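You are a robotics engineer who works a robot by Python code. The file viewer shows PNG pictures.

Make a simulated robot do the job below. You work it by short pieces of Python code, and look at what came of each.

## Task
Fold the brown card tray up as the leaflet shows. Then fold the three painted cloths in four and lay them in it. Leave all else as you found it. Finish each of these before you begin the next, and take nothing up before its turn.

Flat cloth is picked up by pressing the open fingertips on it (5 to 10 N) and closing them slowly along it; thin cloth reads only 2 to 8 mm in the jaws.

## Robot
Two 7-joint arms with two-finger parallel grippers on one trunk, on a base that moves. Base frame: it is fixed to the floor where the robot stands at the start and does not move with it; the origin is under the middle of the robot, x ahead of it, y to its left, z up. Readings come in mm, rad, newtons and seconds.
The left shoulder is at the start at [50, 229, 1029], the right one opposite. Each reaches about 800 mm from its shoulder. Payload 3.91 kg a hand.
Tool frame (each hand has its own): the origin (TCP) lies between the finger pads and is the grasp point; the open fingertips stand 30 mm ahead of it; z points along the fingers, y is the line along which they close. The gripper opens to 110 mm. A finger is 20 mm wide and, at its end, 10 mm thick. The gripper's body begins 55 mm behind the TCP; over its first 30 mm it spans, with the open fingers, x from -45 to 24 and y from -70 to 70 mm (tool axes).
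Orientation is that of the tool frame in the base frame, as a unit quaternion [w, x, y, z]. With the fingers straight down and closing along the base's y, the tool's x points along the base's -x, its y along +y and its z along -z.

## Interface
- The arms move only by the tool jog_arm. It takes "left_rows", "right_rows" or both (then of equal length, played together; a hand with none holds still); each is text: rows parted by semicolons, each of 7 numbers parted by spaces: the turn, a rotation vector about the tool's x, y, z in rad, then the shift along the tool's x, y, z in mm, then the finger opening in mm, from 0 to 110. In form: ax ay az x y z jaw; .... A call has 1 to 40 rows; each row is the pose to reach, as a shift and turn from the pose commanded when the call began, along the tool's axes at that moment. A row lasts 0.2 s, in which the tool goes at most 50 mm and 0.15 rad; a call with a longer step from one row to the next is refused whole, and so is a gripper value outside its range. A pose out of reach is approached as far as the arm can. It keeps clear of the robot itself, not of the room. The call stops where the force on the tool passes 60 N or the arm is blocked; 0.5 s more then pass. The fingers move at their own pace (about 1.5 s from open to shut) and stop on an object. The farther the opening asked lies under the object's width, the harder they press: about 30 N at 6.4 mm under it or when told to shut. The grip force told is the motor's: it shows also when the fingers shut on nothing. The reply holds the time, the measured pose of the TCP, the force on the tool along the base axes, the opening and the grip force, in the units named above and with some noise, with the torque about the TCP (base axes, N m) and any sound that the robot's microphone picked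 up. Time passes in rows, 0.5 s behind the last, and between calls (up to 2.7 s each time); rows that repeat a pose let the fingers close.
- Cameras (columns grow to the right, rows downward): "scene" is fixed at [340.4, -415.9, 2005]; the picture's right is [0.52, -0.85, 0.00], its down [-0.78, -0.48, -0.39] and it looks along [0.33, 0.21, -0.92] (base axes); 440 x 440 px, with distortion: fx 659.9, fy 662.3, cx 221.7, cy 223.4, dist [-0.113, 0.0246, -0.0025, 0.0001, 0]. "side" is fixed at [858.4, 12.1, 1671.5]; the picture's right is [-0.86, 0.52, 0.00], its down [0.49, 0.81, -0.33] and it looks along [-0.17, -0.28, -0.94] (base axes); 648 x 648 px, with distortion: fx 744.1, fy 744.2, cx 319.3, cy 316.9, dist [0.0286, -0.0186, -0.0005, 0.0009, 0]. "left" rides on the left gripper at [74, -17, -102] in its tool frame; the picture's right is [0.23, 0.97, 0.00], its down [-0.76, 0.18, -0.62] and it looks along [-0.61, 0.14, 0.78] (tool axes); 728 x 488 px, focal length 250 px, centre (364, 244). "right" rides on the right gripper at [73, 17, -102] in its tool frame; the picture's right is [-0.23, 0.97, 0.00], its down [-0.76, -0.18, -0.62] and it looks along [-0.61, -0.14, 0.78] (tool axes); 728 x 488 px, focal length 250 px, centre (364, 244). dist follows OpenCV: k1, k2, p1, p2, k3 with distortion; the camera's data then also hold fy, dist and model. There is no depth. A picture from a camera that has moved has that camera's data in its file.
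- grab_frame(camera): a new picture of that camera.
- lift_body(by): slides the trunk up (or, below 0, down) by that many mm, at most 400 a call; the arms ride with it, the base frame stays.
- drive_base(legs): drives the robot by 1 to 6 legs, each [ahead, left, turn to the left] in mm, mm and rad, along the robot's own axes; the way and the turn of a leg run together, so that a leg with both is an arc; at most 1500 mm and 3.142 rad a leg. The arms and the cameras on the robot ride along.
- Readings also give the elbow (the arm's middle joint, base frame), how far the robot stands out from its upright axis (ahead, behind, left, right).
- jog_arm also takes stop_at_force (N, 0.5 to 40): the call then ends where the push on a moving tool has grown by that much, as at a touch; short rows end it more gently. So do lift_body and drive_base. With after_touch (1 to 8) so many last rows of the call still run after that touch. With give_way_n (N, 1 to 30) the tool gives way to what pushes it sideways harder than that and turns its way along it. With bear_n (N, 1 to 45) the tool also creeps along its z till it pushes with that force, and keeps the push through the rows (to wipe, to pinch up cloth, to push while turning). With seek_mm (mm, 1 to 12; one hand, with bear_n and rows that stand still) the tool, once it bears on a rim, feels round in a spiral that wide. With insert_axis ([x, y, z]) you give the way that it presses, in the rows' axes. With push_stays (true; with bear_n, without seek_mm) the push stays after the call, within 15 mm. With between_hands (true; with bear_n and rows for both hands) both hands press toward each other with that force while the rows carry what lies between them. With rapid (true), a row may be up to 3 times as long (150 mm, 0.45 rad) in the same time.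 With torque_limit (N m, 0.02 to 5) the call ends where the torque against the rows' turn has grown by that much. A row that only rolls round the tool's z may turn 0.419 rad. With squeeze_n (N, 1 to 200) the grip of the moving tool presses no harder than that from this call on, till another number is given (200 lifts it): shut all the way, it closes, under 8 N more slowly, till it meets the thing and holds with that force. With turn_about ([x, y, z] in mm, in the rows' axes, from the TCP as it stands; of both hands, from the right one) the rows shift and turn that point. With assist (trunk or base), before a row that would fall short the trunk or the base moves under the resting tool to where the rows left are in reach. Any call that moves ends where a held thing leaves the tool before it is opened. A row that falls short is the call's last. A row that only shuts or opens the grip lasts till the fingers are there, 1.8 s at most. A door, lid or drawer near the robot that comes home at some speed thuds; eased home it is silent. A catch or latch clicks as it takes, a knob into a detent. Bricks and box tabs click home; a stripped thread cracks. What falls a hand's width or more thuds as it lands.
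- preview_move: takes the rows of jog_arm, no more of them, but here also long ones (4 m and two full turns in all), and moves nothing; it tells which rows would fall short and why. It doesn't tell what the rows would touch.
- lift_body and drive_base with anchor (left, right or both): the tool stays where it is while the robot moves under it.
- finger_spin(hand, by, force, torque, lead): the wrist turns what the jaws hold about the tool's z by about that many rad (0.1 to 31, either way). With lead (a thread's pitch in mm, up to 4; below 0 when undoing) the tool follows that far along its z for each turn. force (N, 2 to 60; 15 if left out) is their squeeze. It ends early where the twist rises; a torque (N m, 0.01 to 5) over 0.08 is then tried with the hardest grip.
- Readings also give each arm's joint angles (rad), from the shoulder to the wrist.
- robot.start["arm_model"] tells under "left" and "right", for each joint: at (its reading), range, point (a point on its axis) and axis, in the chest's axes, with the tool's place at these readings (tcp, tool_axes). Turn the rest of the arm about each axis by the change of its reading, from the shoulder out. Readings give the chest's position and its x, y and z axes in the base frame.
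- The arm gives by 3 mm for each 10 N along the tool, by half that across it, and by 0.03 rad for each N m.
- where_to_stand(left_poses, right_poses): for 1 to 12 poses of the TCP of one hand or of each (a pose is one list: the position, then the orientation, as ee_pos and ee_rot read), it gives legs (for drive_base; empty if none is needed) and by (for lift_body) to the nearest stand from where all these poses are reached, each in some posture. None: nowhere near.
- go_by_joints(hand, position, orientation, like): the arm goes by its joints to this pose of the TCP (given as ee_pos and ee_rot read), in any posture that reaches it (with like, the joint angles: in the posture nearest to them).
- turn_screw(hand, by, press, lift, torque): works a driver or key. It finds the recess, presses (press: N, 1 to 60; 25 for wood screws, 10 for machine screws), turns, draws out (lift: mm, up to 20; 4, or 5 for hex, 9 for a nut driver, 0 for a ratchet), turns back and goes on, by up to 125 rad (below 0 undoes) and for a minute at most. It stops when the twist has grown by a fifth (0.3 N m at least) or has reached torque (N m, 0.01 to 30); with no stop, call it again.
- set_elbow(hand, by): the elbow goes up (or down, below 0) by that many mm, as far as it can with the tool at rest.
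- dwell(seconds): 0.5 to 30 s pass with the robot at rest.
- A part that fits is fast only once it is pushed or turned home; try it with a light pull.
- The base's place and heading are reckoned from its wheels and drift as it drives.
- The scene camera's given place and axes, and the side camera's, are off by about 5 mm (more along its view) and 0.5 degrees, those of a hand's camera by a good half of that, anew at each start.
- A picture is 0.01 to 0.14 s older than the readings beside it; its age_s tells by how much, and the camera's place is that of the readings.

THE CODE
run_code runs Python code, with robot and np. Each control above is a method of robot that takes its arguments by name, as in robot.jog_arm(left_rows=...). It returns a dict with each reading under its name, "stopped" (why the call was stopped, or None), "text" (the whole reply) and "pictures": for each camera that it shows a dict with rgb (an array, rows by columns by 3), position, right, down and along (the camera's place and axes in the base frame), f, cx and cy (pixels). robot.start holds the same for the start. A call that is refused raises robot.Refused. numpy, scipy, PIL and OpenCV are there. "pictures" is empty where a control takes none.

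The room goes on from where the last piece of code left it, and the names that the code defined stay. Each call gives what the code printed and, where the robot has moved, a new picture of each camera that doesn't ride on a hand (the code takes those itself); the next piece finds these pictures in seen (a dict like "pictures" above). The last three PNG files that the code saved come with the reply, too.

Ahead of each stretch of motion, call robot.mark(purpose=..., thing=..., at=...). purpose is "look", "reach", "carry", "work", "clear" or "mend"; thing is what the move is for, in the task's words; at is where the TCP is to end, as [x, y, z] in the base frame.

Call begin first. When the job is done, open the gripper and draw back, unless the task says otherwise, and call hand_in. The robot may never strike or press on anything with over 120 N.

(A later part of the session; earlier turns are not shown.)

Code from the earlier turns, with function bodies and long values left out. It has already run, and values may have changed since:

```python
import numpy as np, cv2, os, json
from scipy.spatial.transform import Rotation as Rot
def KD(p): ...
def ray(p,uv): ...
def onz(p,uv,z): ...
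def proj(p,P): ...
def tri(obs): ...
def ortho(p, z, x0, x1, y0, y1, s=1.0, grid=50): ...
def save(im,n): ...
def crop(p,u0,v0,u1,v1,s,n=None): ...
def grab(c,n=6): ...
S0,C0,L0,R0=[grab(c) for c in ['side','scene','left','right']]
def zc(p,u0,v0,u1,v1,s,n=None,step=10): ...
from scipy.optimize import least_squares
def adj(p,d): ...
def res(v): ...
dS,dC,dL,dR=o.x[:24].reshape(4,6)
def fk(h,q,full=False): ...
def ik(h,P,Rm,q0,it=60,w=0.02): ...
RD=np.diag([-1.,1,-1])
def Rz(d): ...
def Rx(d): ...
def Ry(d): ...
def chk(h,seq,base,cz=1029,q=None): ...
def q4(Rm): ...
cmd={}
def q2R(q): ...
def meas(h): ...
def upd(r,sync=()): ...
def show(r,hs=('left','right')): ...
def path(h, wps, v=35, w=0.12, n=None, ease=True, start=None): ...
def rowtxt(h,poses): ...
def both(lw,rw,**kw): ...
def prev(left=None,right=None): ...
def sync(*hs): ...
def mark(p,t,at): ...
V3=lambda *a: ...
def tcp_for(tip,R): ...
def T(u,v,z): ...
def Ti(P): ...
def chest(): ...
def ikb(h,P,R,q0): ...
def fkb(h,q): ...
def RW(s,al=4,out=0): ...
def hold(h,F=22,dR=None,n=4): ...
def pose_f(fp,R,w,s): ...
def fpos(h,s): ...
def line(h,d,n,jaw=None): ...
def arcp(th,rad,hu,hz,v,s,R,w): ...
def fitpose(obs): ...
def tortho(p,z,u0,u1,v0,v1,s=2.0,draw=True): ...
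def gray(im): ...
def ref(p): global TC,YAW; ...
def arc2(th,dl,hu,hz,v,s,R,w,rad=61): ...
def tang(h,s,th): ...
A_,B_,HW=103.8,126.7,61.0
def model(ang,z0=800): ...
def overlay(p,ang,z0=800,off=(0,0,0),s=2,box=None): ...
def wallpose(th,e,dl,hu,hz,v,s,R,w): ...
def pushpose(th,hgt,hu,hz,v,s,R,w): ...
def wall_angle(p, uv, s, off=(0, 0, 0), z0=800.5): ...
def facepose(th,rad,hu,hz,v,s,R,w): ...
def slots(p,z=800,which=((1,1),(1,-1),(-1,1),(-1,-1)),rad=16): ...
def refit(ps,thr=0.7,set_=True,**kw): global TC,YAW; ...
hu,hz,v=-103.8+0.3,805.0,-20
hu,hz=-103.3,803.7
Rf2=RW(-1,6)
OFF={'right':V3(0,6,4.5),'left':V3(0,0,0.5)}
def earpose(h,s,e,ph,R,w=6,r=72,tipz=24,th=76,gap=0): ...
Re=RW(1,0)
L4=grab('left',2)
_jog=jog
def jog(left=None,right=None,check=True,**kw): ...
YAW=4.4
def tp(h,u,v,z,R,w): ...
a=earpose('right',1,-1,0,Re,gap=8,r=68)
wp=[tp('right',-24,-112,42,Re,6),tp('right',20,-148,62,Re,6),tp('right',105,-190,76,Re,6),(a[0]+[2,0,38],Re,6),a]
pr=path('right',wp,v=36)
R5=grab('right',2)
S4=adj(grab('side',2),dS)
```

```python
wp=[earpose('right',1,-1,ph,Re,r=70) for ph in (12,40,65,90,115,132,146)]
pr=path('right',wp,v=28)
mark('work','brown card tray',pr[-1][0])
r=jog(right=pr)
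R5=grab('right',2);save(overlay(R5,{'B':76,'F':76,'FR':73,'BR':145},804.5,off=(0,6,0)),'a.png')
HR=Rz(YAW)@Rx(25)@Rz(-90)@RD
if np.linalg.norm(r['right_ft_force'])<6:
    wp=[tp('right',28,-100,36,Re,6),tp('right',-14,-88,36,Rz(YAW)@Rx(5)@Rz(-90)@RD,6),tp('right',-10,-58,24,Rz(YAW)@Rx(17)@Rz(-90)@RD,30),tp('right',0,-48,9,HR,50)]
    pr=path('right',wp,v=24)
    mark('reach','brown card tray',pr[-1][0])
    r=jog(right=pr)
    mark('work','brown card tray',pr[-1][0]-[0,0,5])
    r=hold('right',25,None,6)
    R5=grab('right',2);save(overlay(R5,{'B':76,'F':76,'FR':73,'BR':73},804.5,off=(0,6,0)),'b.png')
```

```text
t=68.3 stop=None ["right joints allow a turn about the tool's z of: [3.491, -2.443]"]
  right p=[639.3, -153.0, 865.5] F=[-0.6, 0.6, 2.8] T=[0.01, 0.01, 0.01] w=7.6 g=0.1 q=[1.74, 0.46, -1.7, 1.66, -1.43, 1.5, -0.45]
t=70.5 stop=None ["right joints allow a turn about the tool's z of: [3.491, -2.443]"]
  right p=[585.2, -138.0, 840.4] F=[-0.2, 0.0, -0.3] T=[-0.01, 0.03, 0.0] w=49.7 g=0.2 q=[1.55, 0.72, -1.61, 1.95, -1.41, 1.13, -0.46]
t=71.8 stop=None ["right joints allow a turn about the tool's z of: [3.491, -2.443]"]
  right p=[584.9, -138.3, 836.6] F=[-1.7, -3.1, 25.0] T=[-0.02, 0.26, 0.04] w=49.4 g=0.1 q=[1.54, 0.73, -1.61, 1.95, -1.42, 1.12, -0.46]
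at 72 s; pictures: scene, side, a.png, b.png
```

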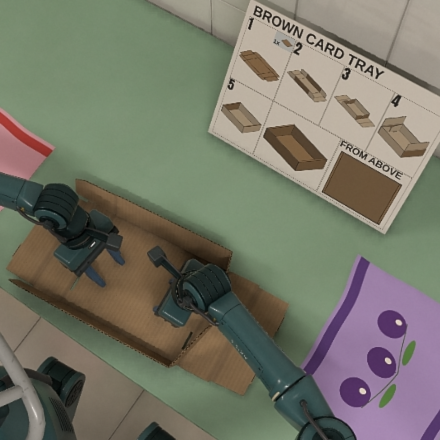

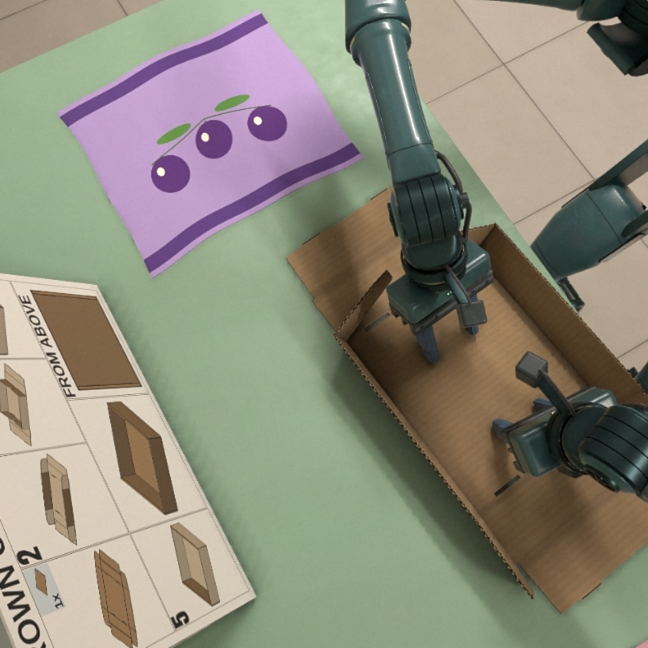

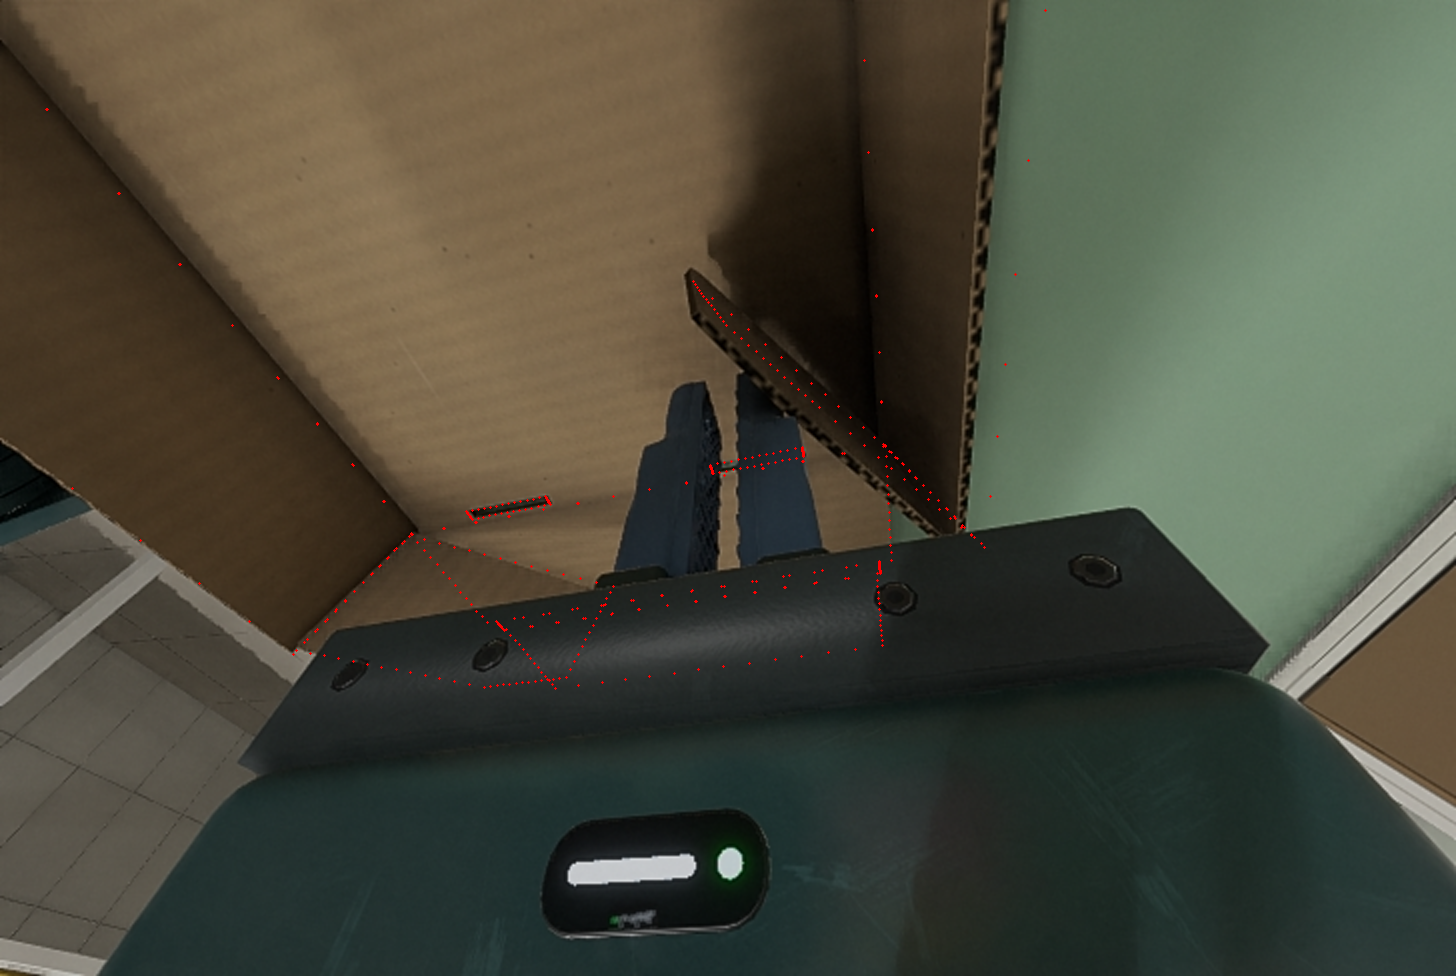

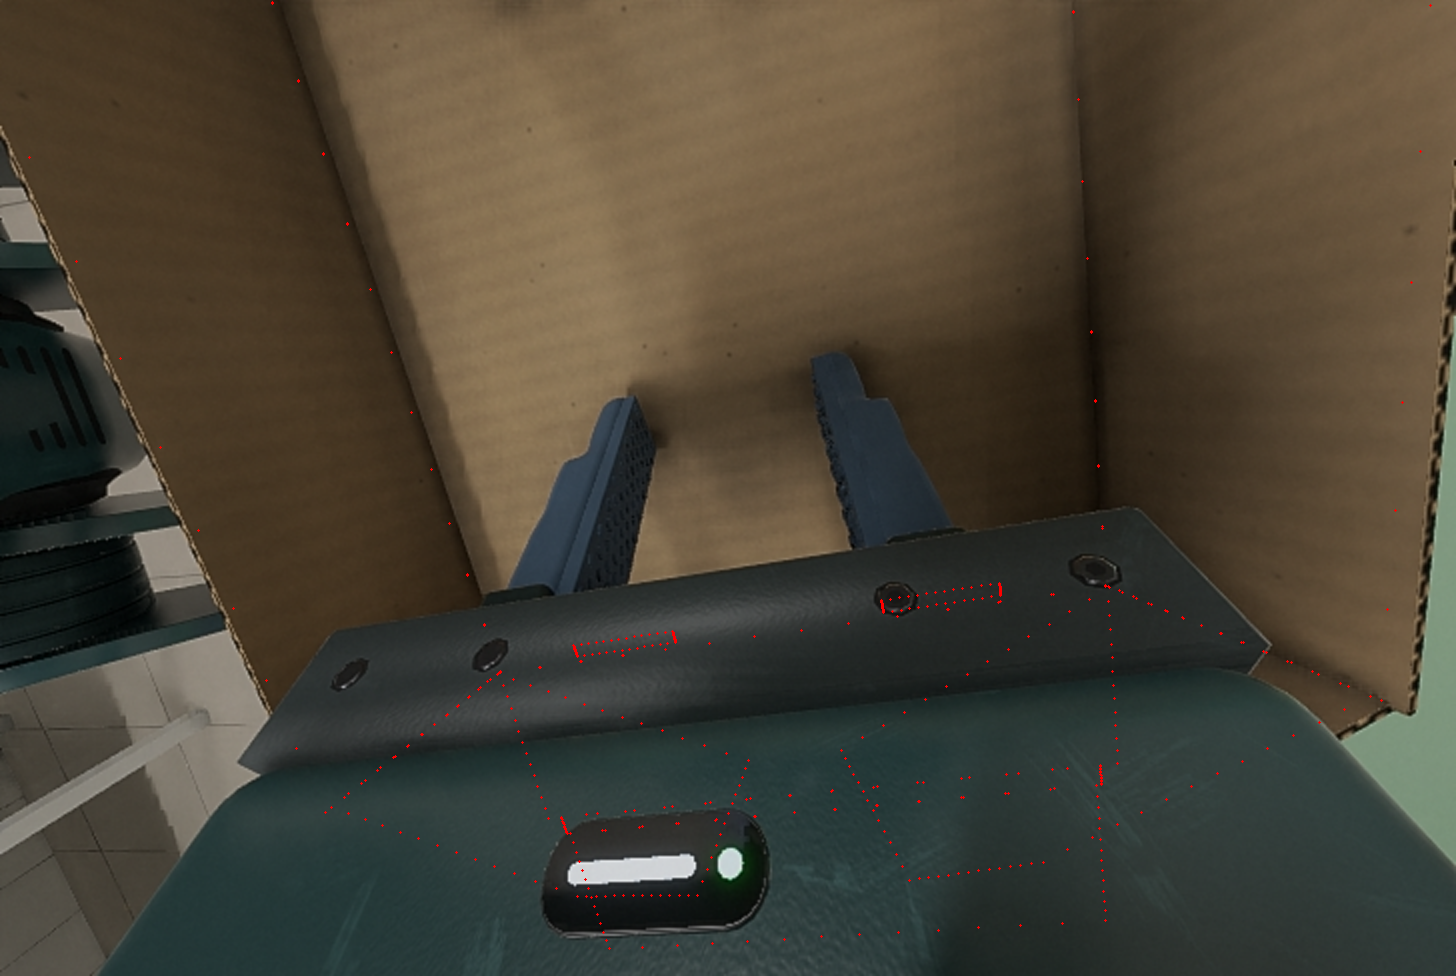

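```python
def LW(al=0,out=0,yw=90): return Rz(YAW)@Rx(-out)@Ry(al)@Rz(yw)@RD
sync('left')
pl=path('left',[tp('left',-8,84,30,LW(0,17),36),tp('left',-70,150,82,LW(6,6),12)],v=32)
mark('reach','brown card tray',pl[-1][0])
r=jog(left=pl);sync('left')
a=earpose('left',-1,1,0,LW(12),gap=9,r=66)
wp=[(a[0]+[12,-6,52],LW(12),6),(a[0]+[-3,0,22],LW(12),6),a]
pl=path('left',wp,v=30)
mark('reach','brown card tray',a[0])
r=jog(left=pl)
L4=grab('left',2);save(overlay(L4,{'B':75,'F':76},800.5),'a.png')
```

```text
! left off by [ -0.1   0.2 -11.4]
t=74.2 stop=None ["left joints allow a turn about the tool's z of: [2.793, -3.491]"]
  left p=[502.3, 64.9, 900.8] F=[-0.1, -0.1, 0.1] T=[0.01, -0.02, 0.0] w=11.5 g=0.1 q=[1.9, 0.85, -1.72, 2.21, -1.2, 1.45, -0.18]
t=76.2 stop=None ["left joints allow a turn about the tool's z of: [2.967, -3.316]"]
  left p=[416.8, 97.9, 853.7] F=[-0.2, 0.1, 0.2] T=[-0.01, -0.02, 0.0] w=7.1 g=0.0 q=[1.85, 0.96, -1.82, 2.48, -1.28, 1.44, -0.04]
at 76 s; pictures: scene, side, a.png
```

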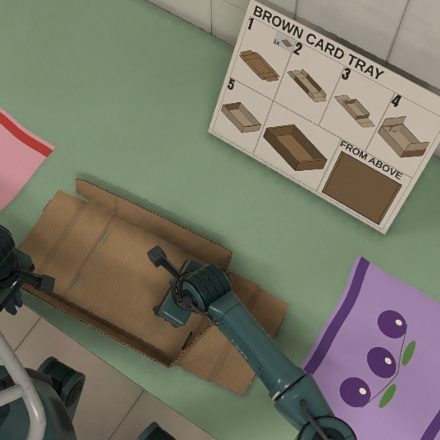

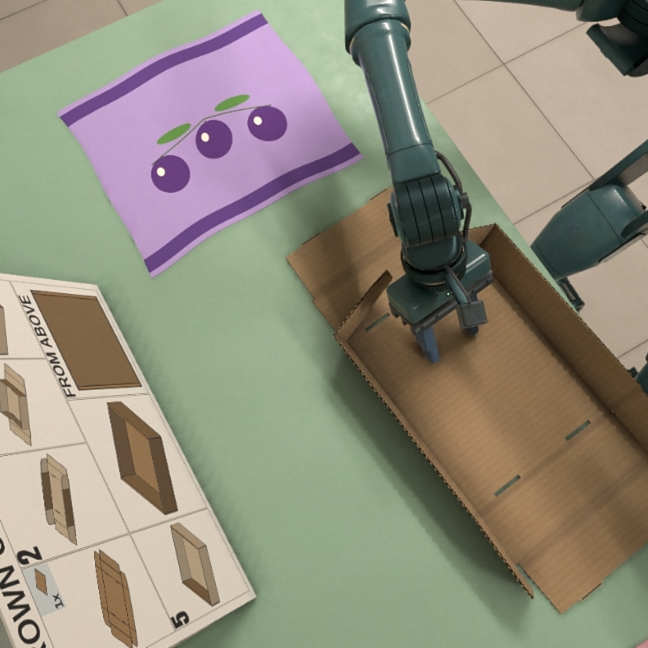

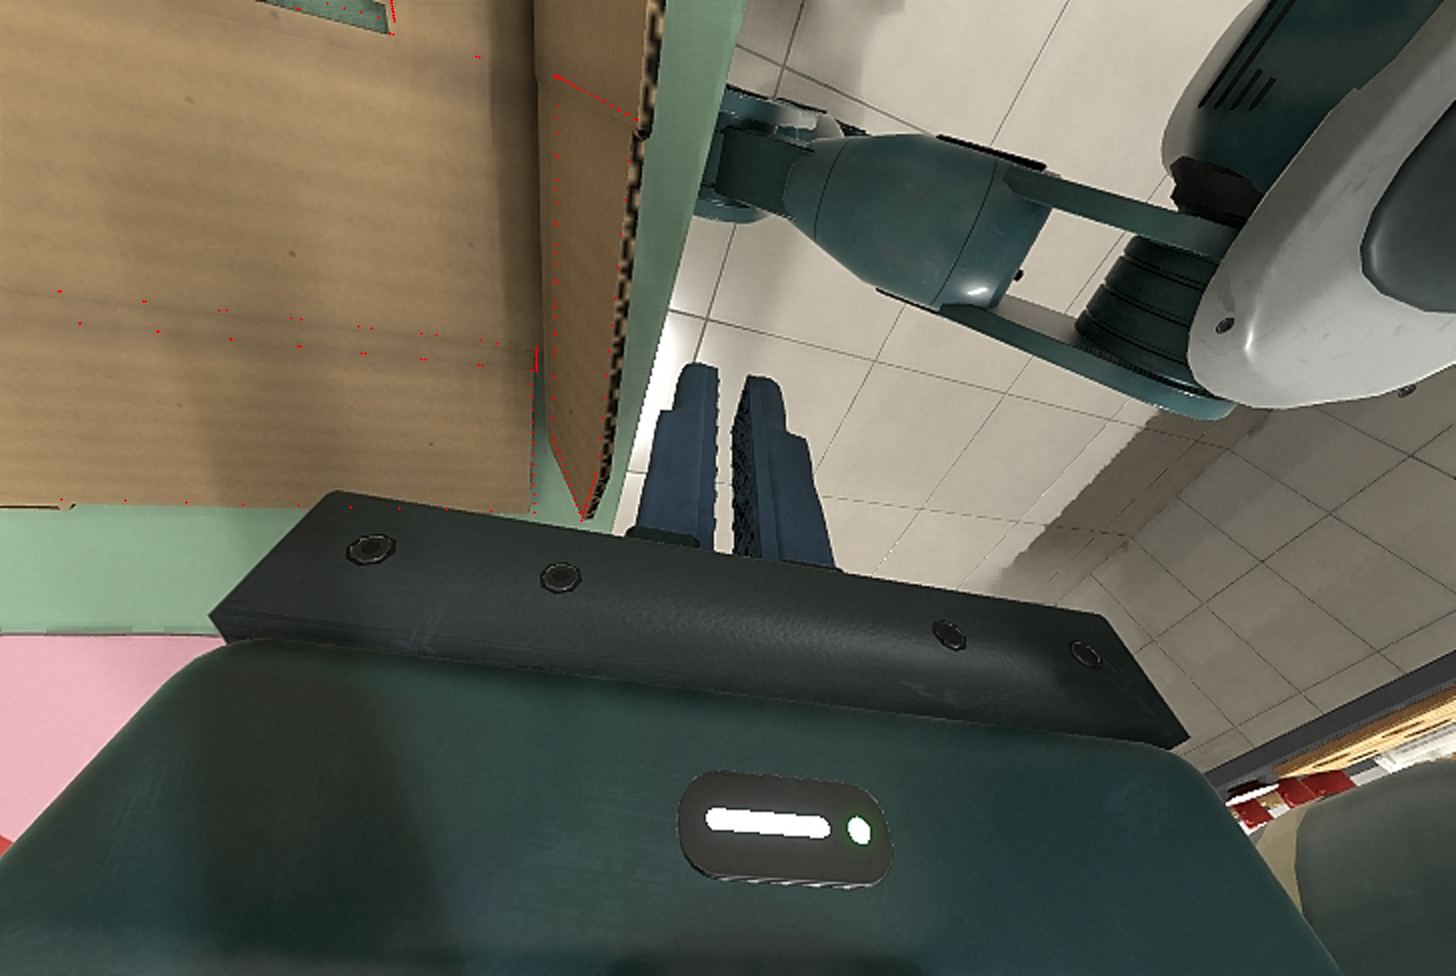

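```python
wp=[earpose('left',-1,1,ph,LW(al,ou),r=70) for ph,al,ou in ((12,11,0),(40,6,0),(65,2,2),(90,0,5),(115,0,7),(132,0,8),(145,0,8))]
pl=path('left',wp,v=28)
mark('work','brown card tray',pl[-1][0])
r=jog(left=pl)
L4=grab('left',2);save(overlay(L4,{'B':75,'F':76,'FL':145},800.5),'a.png')
if np.linalg.norm(r['left_ft_force'])<6:
    a=earpose('left',1,1,0,LW(0,0,0),gap=9,r=68)
    wp=[tp('left',-24,112,42,LW(0,7,82),6),tp('left',20,148,64,LW(0,4,62),6),tp('left',100,188,78,LW(0,0,28),6),(a[0]+[2,0,40],LW(0,0,4),6),a]
    pl=path('left',wp,v=36,w=0.14)
    mark('reach','brown card tray',a[0])
    r=jog(left=pl)
    L4=grab('left',2);save(overlay(L4,{'B':75,'F':76,'FL':73},800.5),'b.png')
```

```text
t=79.1 stop=None ["left joints allow a turn about the tool's z of: [2.967, -2.967]"]
  left p=[519.3, -1.9, 860.6] F=[0.4, 0.3, 0.6] T=[-0.04, 0.01, 0.0] w=7.0 g=0.1 q=[1.8, 0.63, -1.74, 2.18, -1.44, 1.3, 0.02]
t=82.3 stop=None ["left joints allow a turn about the tool's z of: [0.698, -5.236]"]
  left p=[705.3, 121.4, 854.6] F=[-0.4, 0.3, 0.2] T=[-0.03, -0.04, 0.0] w=7.1 g=0.0 q=[1.69, 0.65, -1.71, 1.46, -1.47, 1.52, -2.27]
at 82 s; pictures: scene, side, a.png, b.png
```

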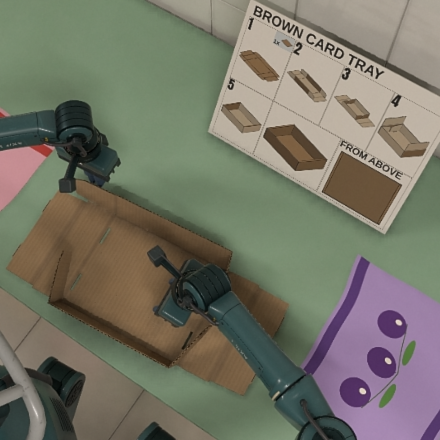

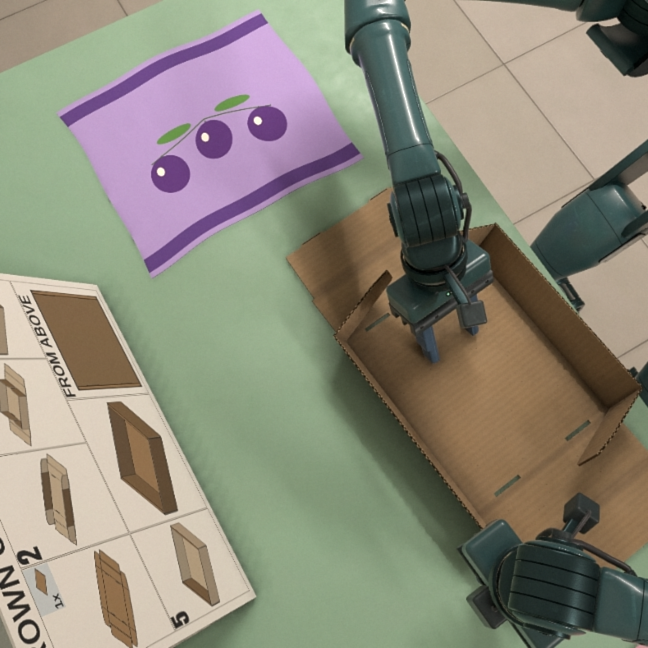

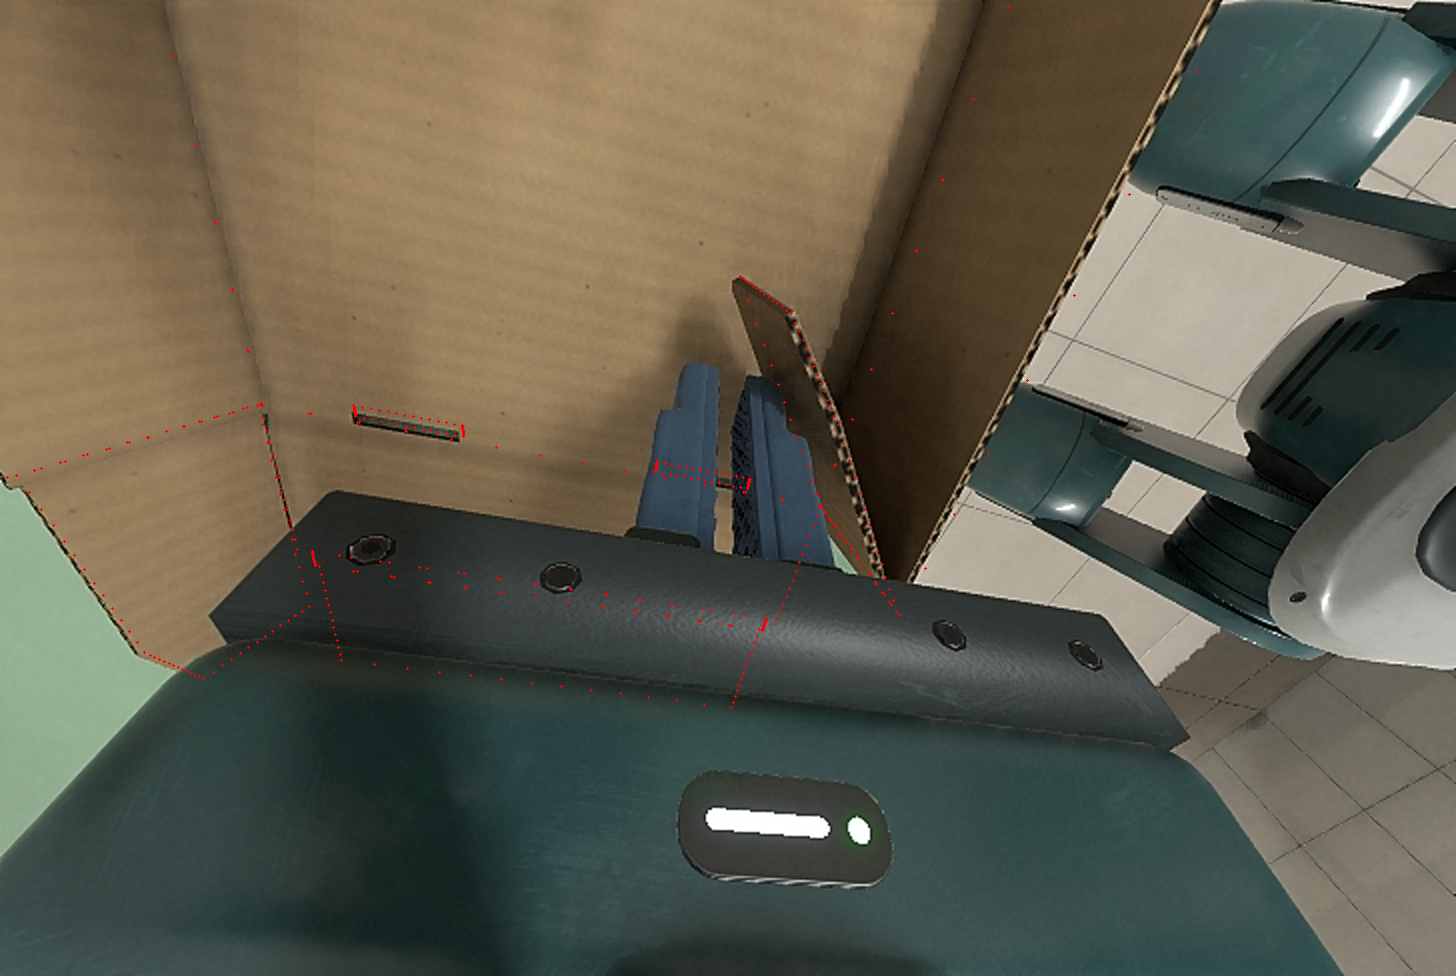

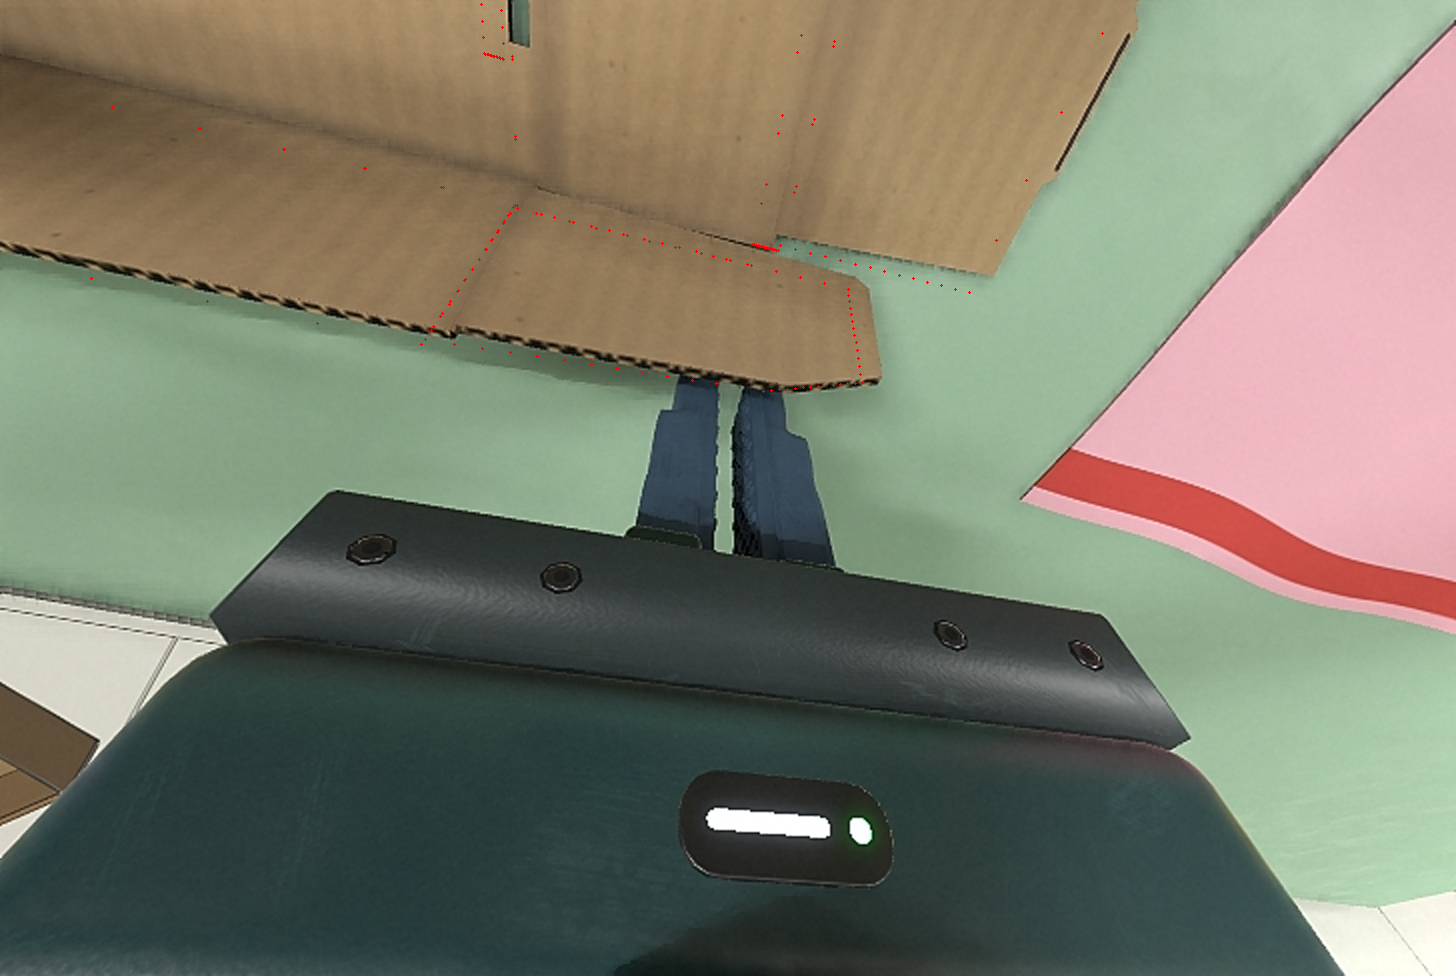

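```python
def tool_proj(h,p,pt):
    P,R=meas(h);return proj(p,P+R@np.array(pt,float))[0].round(1)
R5=grab('right',3);L4=grab('left',3)
print('right',[(x,tool_proj('right',R5,(x,89.9/2,30))) for x in(10,-10)],'seen (442.5,171),(444,203)')
print('right',[(x,tool_proj('right',R5,(x,-89.9/2,30))) for x in(10,-10)],'seen (287,206),(298,231)')
print('left',[(x,tool_proj('left',L4,(x,55,30))) for x in(10,-10)],'seen (456,206),(443,232)')
print('left',[(x,tool_proj('left',L4,(x,-55,30))) for x in(10,-10)],'seen (266.5,164),(266.5,196)')
zc(L0,420,190,520,290,8,'a.png');zc(R0,220,190,320,290,8,'b.png')
S4=adj(grab('side',3),dS);refit([S4,adj(grab('scene',3),dC)])
save(overlay(S4,{'B':75,'F':76,'FR':73,'BR':73,'FL':73},800,s=3,box=(220,170,648,648)),'c.png')
```

```text
right [(10, array([438.5, 171.5])), (-10, array([440. , 202.9]))] seen (442.5,171),(444,203)
right [(10, array([286.4, 204.3])), (-10, array([299.2, 230.7]))] seen (287,206),(298,231)
left [(10, array([454.7, 208.1])), (-10, array([441.1, 233.9]))] seen (456,206),(443,232)
left [(10, array([268.8, 168.3])), (-10, array([268.9, 200.1]))] seen (266.5,164),(266.5,196)
   (54.3, 122.4) [626.4  43.3] 0.88
   (54.3, -122.4) [ 645.8 -200.4] 0.87
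   (-54.3, 122.4) [518.1  34.6] 0.87
   (-54.3, -122.4) [ 540.  -210.9] 0.19
   (54.3, 122.4) [625.7  44.2] 0.85
   (54.3, -122.4) [ 635.3 -211.9] 0.27
   (-54.3, 122.4) [517.7  35.6] 0.85
   (-54.3, -122.4) [ 540.2 -208.9] 0.56
pose [581.8 -82.6] 4.6 scale 1.0 err 0.6
at 82 s; pictures: a.png, b.png, c.png
```

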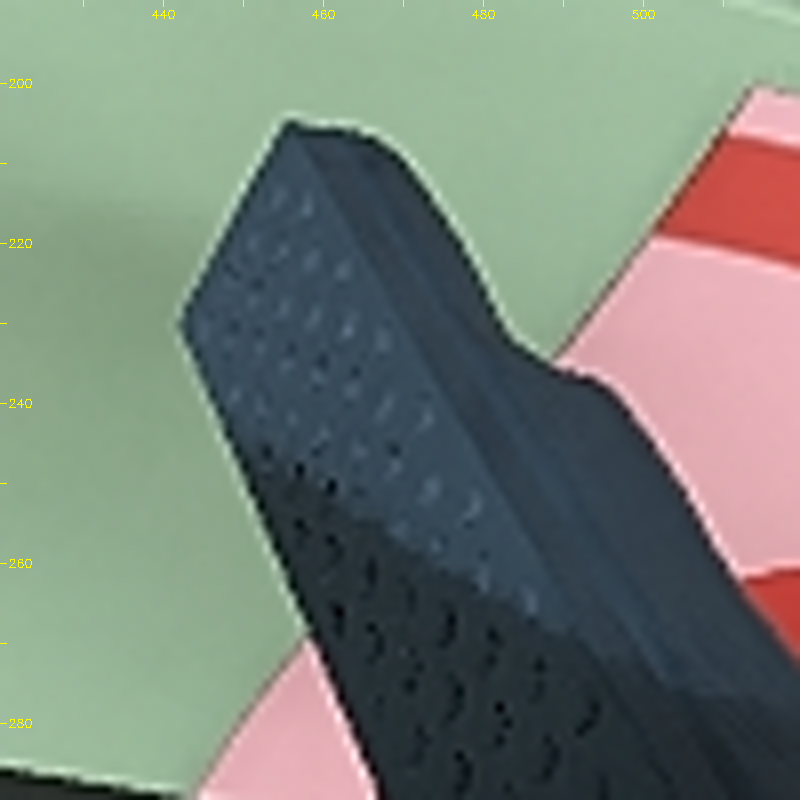

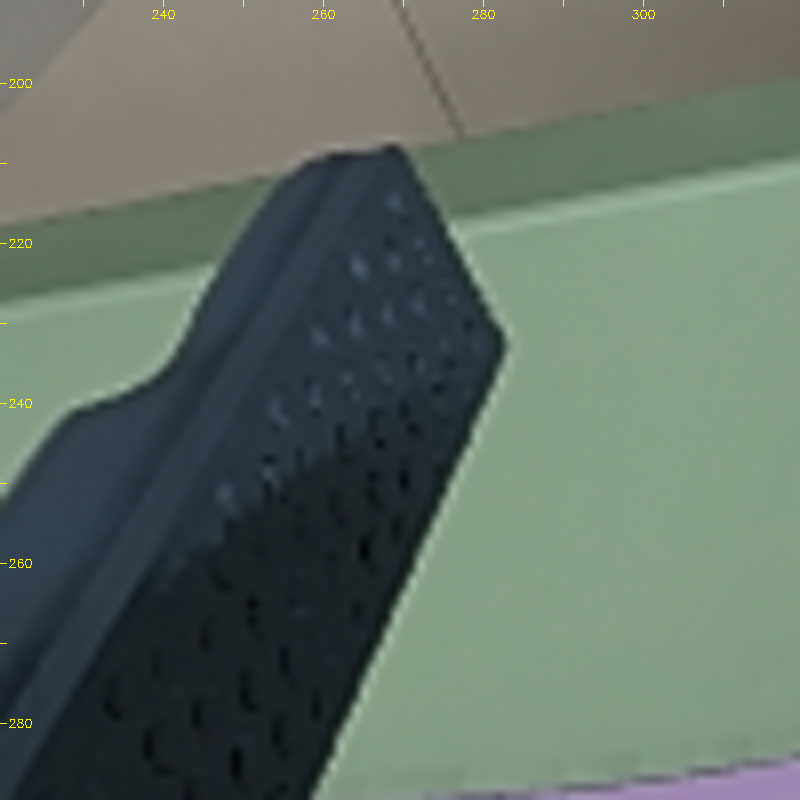

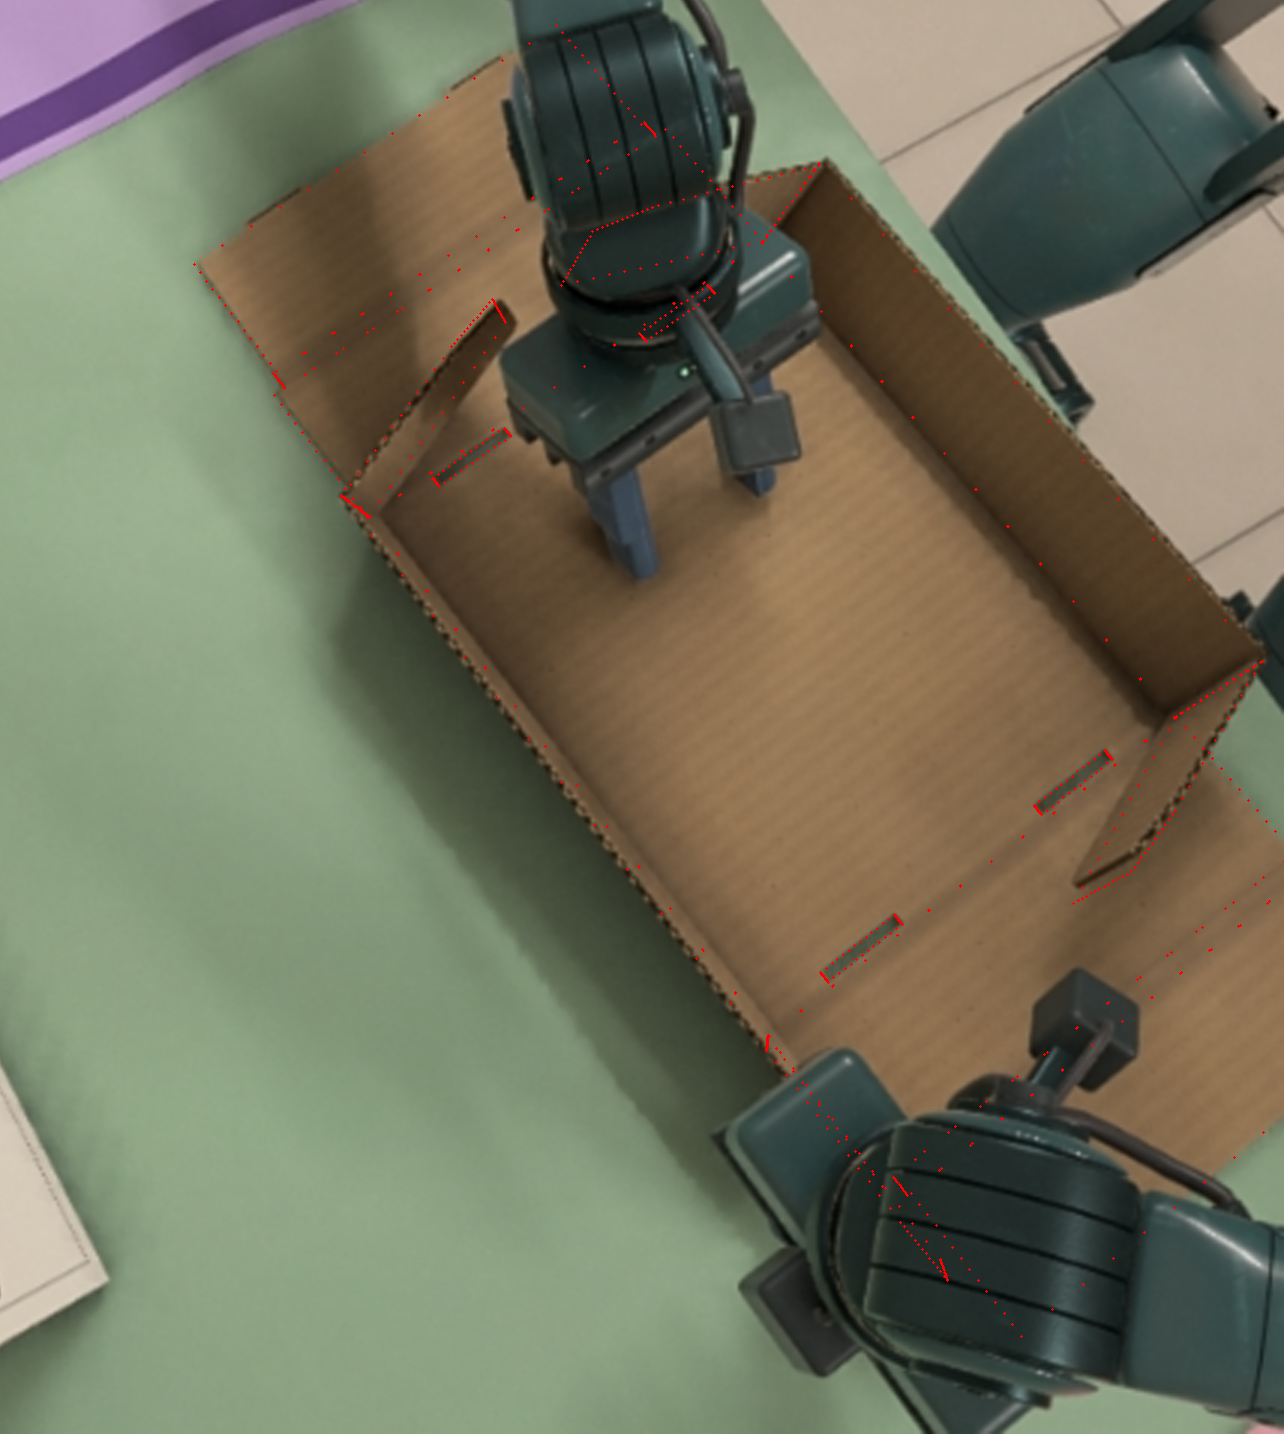

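```python
CAL={}
def cadj(p,d):
    K,D,Rm,c=KD(p);q=dict(p);q['position']=c+Rm.T@d[:3];R2_=Rot.from_rotvec(d[3:]).as_matrix()@Rm
    q['right'],q['down'],q['along']=R2_;return q
for h,p,ob in (('left',L4,[((10,55,30),(455.5,204.8)),((-10,55,30),(442.2,230.2)),((10,-55,30),(266.5,164)),((-10,-55,30),(266.5,196))]),
               ('right',R5,[((10,-55,30),(269,207.5)),((-10,-55,30),(283,232.8)),((10,54.6,30),(460.5,167.2)),((-10,54.6,30),(460.7,198.5))])):
    P,R=meas(h)
    f=lambda d:np.r_[np.concatenate([(proj(cadj(p,d),P+R@np.array(a,float))[0]-b)/0.6 for a,b in ob]),d[:3]/3,d[3:]/0.005]
    o2=least_squares(f,np.zeros(6),x_scale=[1,1,1,.01,.01,.01]);CAL[h]=o2.x;print(h,o2.x.round(4),o2.cost)
def cam(c,n=3):
    p=grab(c,n)
    return cadj(p,CAL[c]) if c in CAL else adj(p,dS if c=='side' else dC)
L4=cam('left')
print('inner corner',Ti(onz(L4,(496.5,137.5),801)),'expect 96.2 260');print('slit',Ti(onz(L4,(268,93.5),801)),'expect 103.8 126.7');print('slot end',Ti(onz(L4,(260,22.5),801)),'expect 72.8 122.4')
```

```text
left [ 3.1040e-01  1.5976e+00  2.3319e+00  1.7000e-03  2.0000e-04 -1.0000e-03] 2.1444875403766774
right [-5.6760e-01 -6.5500e-01  4.2093e+00  1.8000e-03 -8.0000e-04  2.8000e-03] 5.339058027028632
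inner corner [ 94.04675235 264.72003208 801.        ] expect 96.2 260
slit [100.19769862 132.89118947 801.        ] expect 103.8 126.7
slot end [ 71.65322702 129.76711249 801.        ] expect 72.8 122.4
at 82 s; pictures: none, as the robot has not moved
```

```python
OFF['left']=V3(-2.7,5.6,1.0)
R0l=LW(0,0,0)
wp=[earpose('left',1,1,ph,R0l,r=70) for ph in (12,40,65,90,115,132,146)]
pl=path('left',wp,v=28)
mark('work','brown card tray',pl[-1][0])
r=jog(left=pl)
L4=cam('left',2);save(overlay(L4,{'B':75,'F':76,'FL':73,'BL':145},800,off=OFF['left']),'a.png')
def RE(e,al): return Rz(YAW)@Rx(-e*al)@RD   # end-wall hand: top leans outward by al
def fpE(h,e,v,z,al,w,u=0,yt=None):
    R=RE(e,al);yt=e*w/2 if yt is None else yt
    return (T(u,e*v,800+z)+OFF[h]-R@V3(0,yt,30),R,w)
if np.linalg.norm(r['left_ft_force'])<6:
    wp=[earpose('left',1,1,ph,R0l,r=70) for ph in (120,90,68)]+[fpE('left',1,235,30,2,30,u=25),fpE('left',1,270,20,4,64,u=2),fpE('left',1,271,5,4,70)]
    pl=path('left',wp,v=30)
    mark('reach','brown card tray',pl[-1][0])
    r=jog(left=pl);print(Ti(fpos('left',1)-OFF['left']))
    L4=cam('left',2);save(overlay(L4,{'B':75,'F':76,'FL':73,'BL':73},800,off=OFF['left']),'b.png')
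```

```text
t=84.5 stop=None ["left joints allow a turn about the tool's z of: [1.047, -4.887]"]
  left p=[627.4, 6.0, 862.2] F=[-0.8, 0.1, 0.4] T=[-0.02, -0.03, 0.0] w=7.0 g=0.1 q=[1.72, 0.48, -1.69, 1.72, -1.45, 1.51, -1.84]
t=87.0 stop=None ["left joints allow a turn about the tool's z of: [0.873, -5.061]"]
  left p=[559.8, 161.2, 838.3] F=[-0.1, 0.3, 0.1] T=[-0.03, -0.01, 0.01] w=69.6 g=0.1 q=[1.73, 1.09, -1.76, 2.12, -1.5, 1.44, -2.05]
[1.66360695e-01 2.71712655e+02 8.05064697e+02]
at 87 s; pictures: scene, side, a.png, b.png
```

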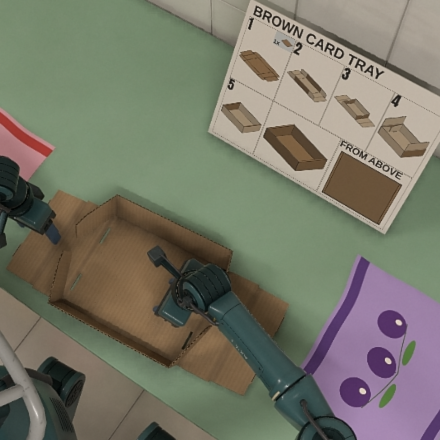

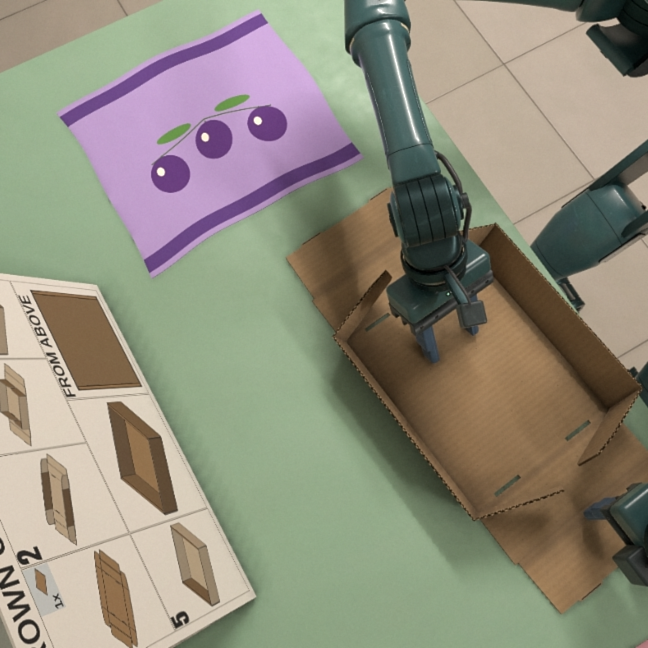

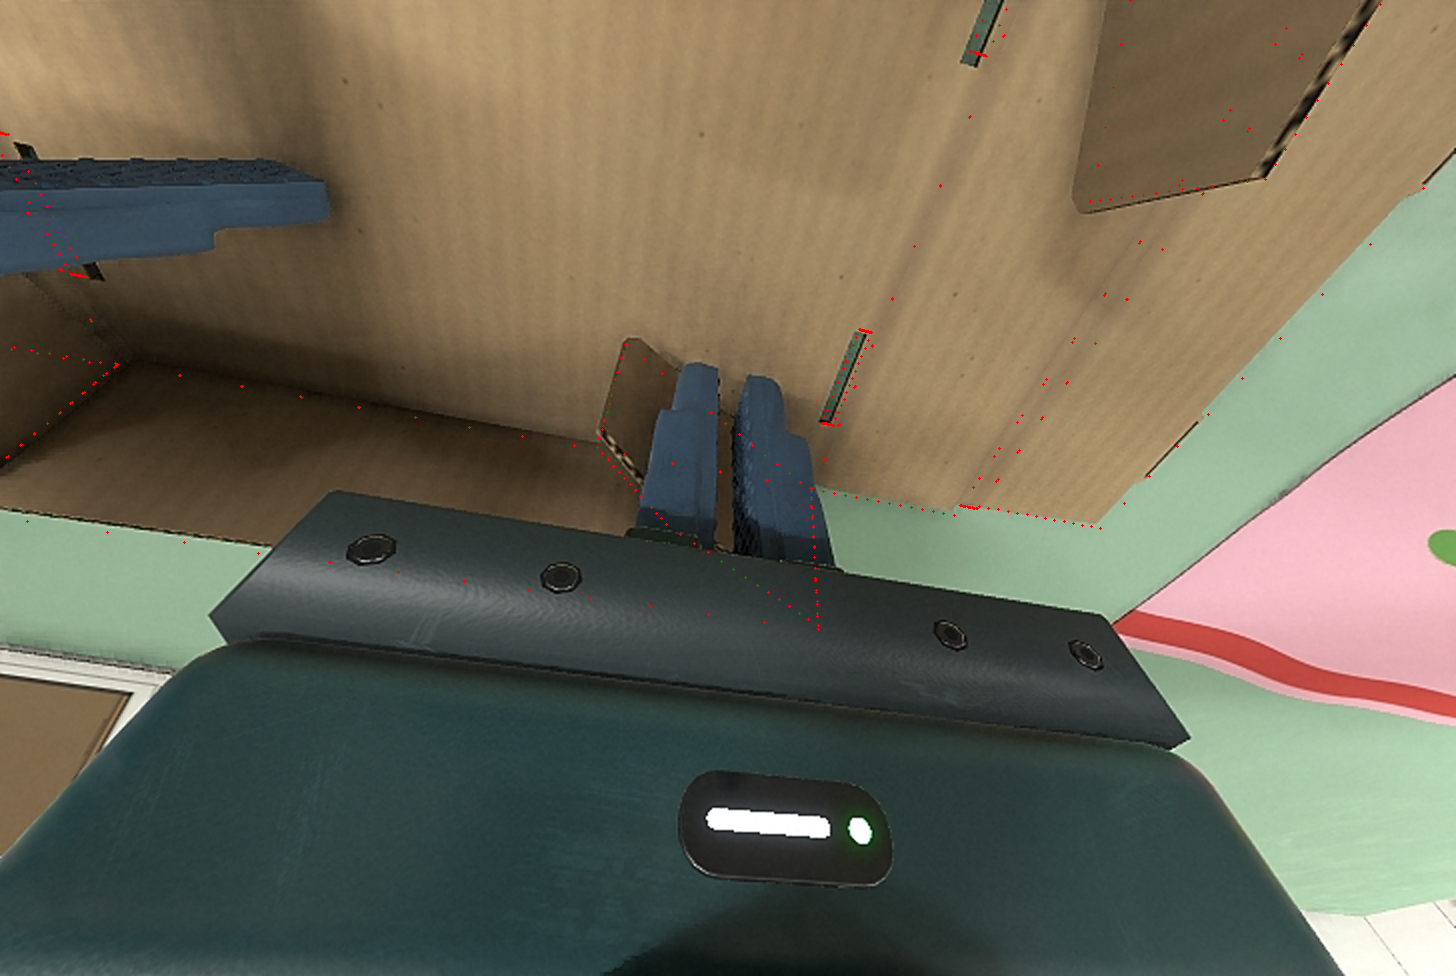

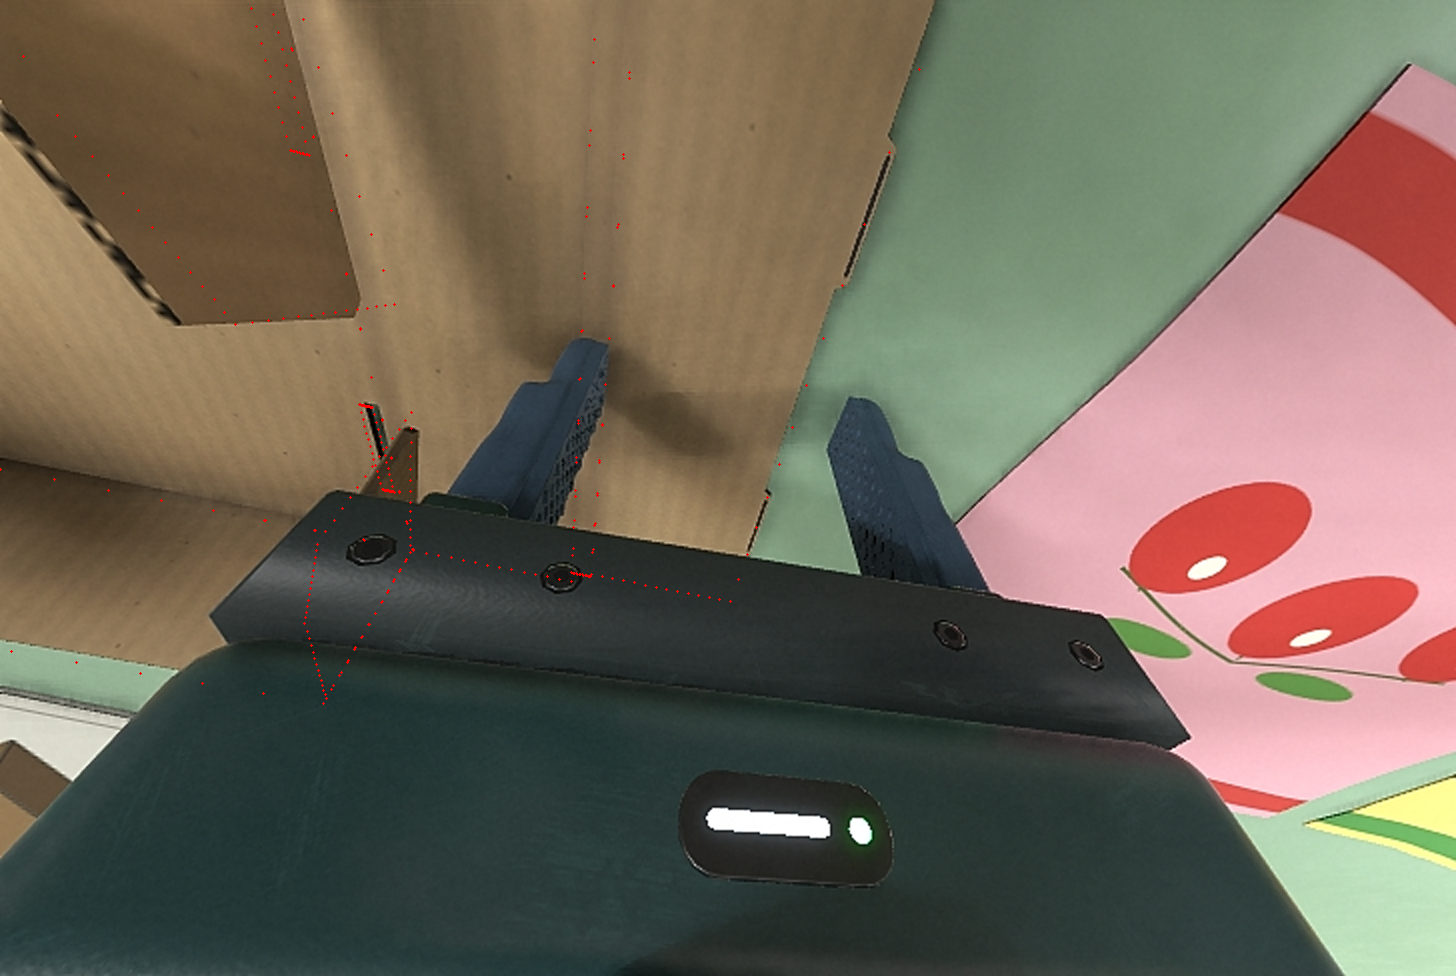

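```python
sync('left');cmd['left'][2]=70
d=Rz(YAW)@V3(0,-5,-12)
mark('reach','brown card tray',cmd['left'][0]+d*0.6)
r=jog(left=line('left',d,6),stop_at_force=2)
f=Ti(fpos('left',1)-OFF['left']);print(f,Rot.from_matrix(meas('left')[1]@RE(1,4).T).as_rotvec())
L4=cam('left',2);zc(L4,330,140,490,280,6,'a.png')
zt=f[2]-0.7+OFF['left'][2]
print('edge',[Ti(onz(L4,uv,zt+2.5)-OFF['left']).round(1) for uv in((409,168),(395,210),(387.5,233))])
```

```text
t=88.6 stop=stopped in row 6 (left hand): the force on the tool changed by as much as was asked; the commanded pose now lies on the row's line, as far along as the tool got ["left joints allow a turn about the tool's z of: [0.873, -5.061]", "stopped in row 6 (left hand): the force on the tool changed by as much as was asked; the commanded pose now lies on the row's line, as far along as the tool got"]
  left p=[560.3, 157.6, 830.7] F=[-0.5, 0.1, 0.7] T=[-0.01, 0.01, 0.01] w=69.6 g=0.1 q=[1.71, 1.07, -1.76, 2.12, -1.52, 1.42, -2.04]
[3.81264483e-01 2.68212625e+02 7.97595747e+02] [ 0.00789637 -0.00309889 -0.00609791]
edge [array([-24.6, 253.9, 799.4]), array([  2.2, 254.3, 799.4]), array([ 19.8, 254.6, 799.4])]
at 89 s; pictures: scene, side, a.png
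```

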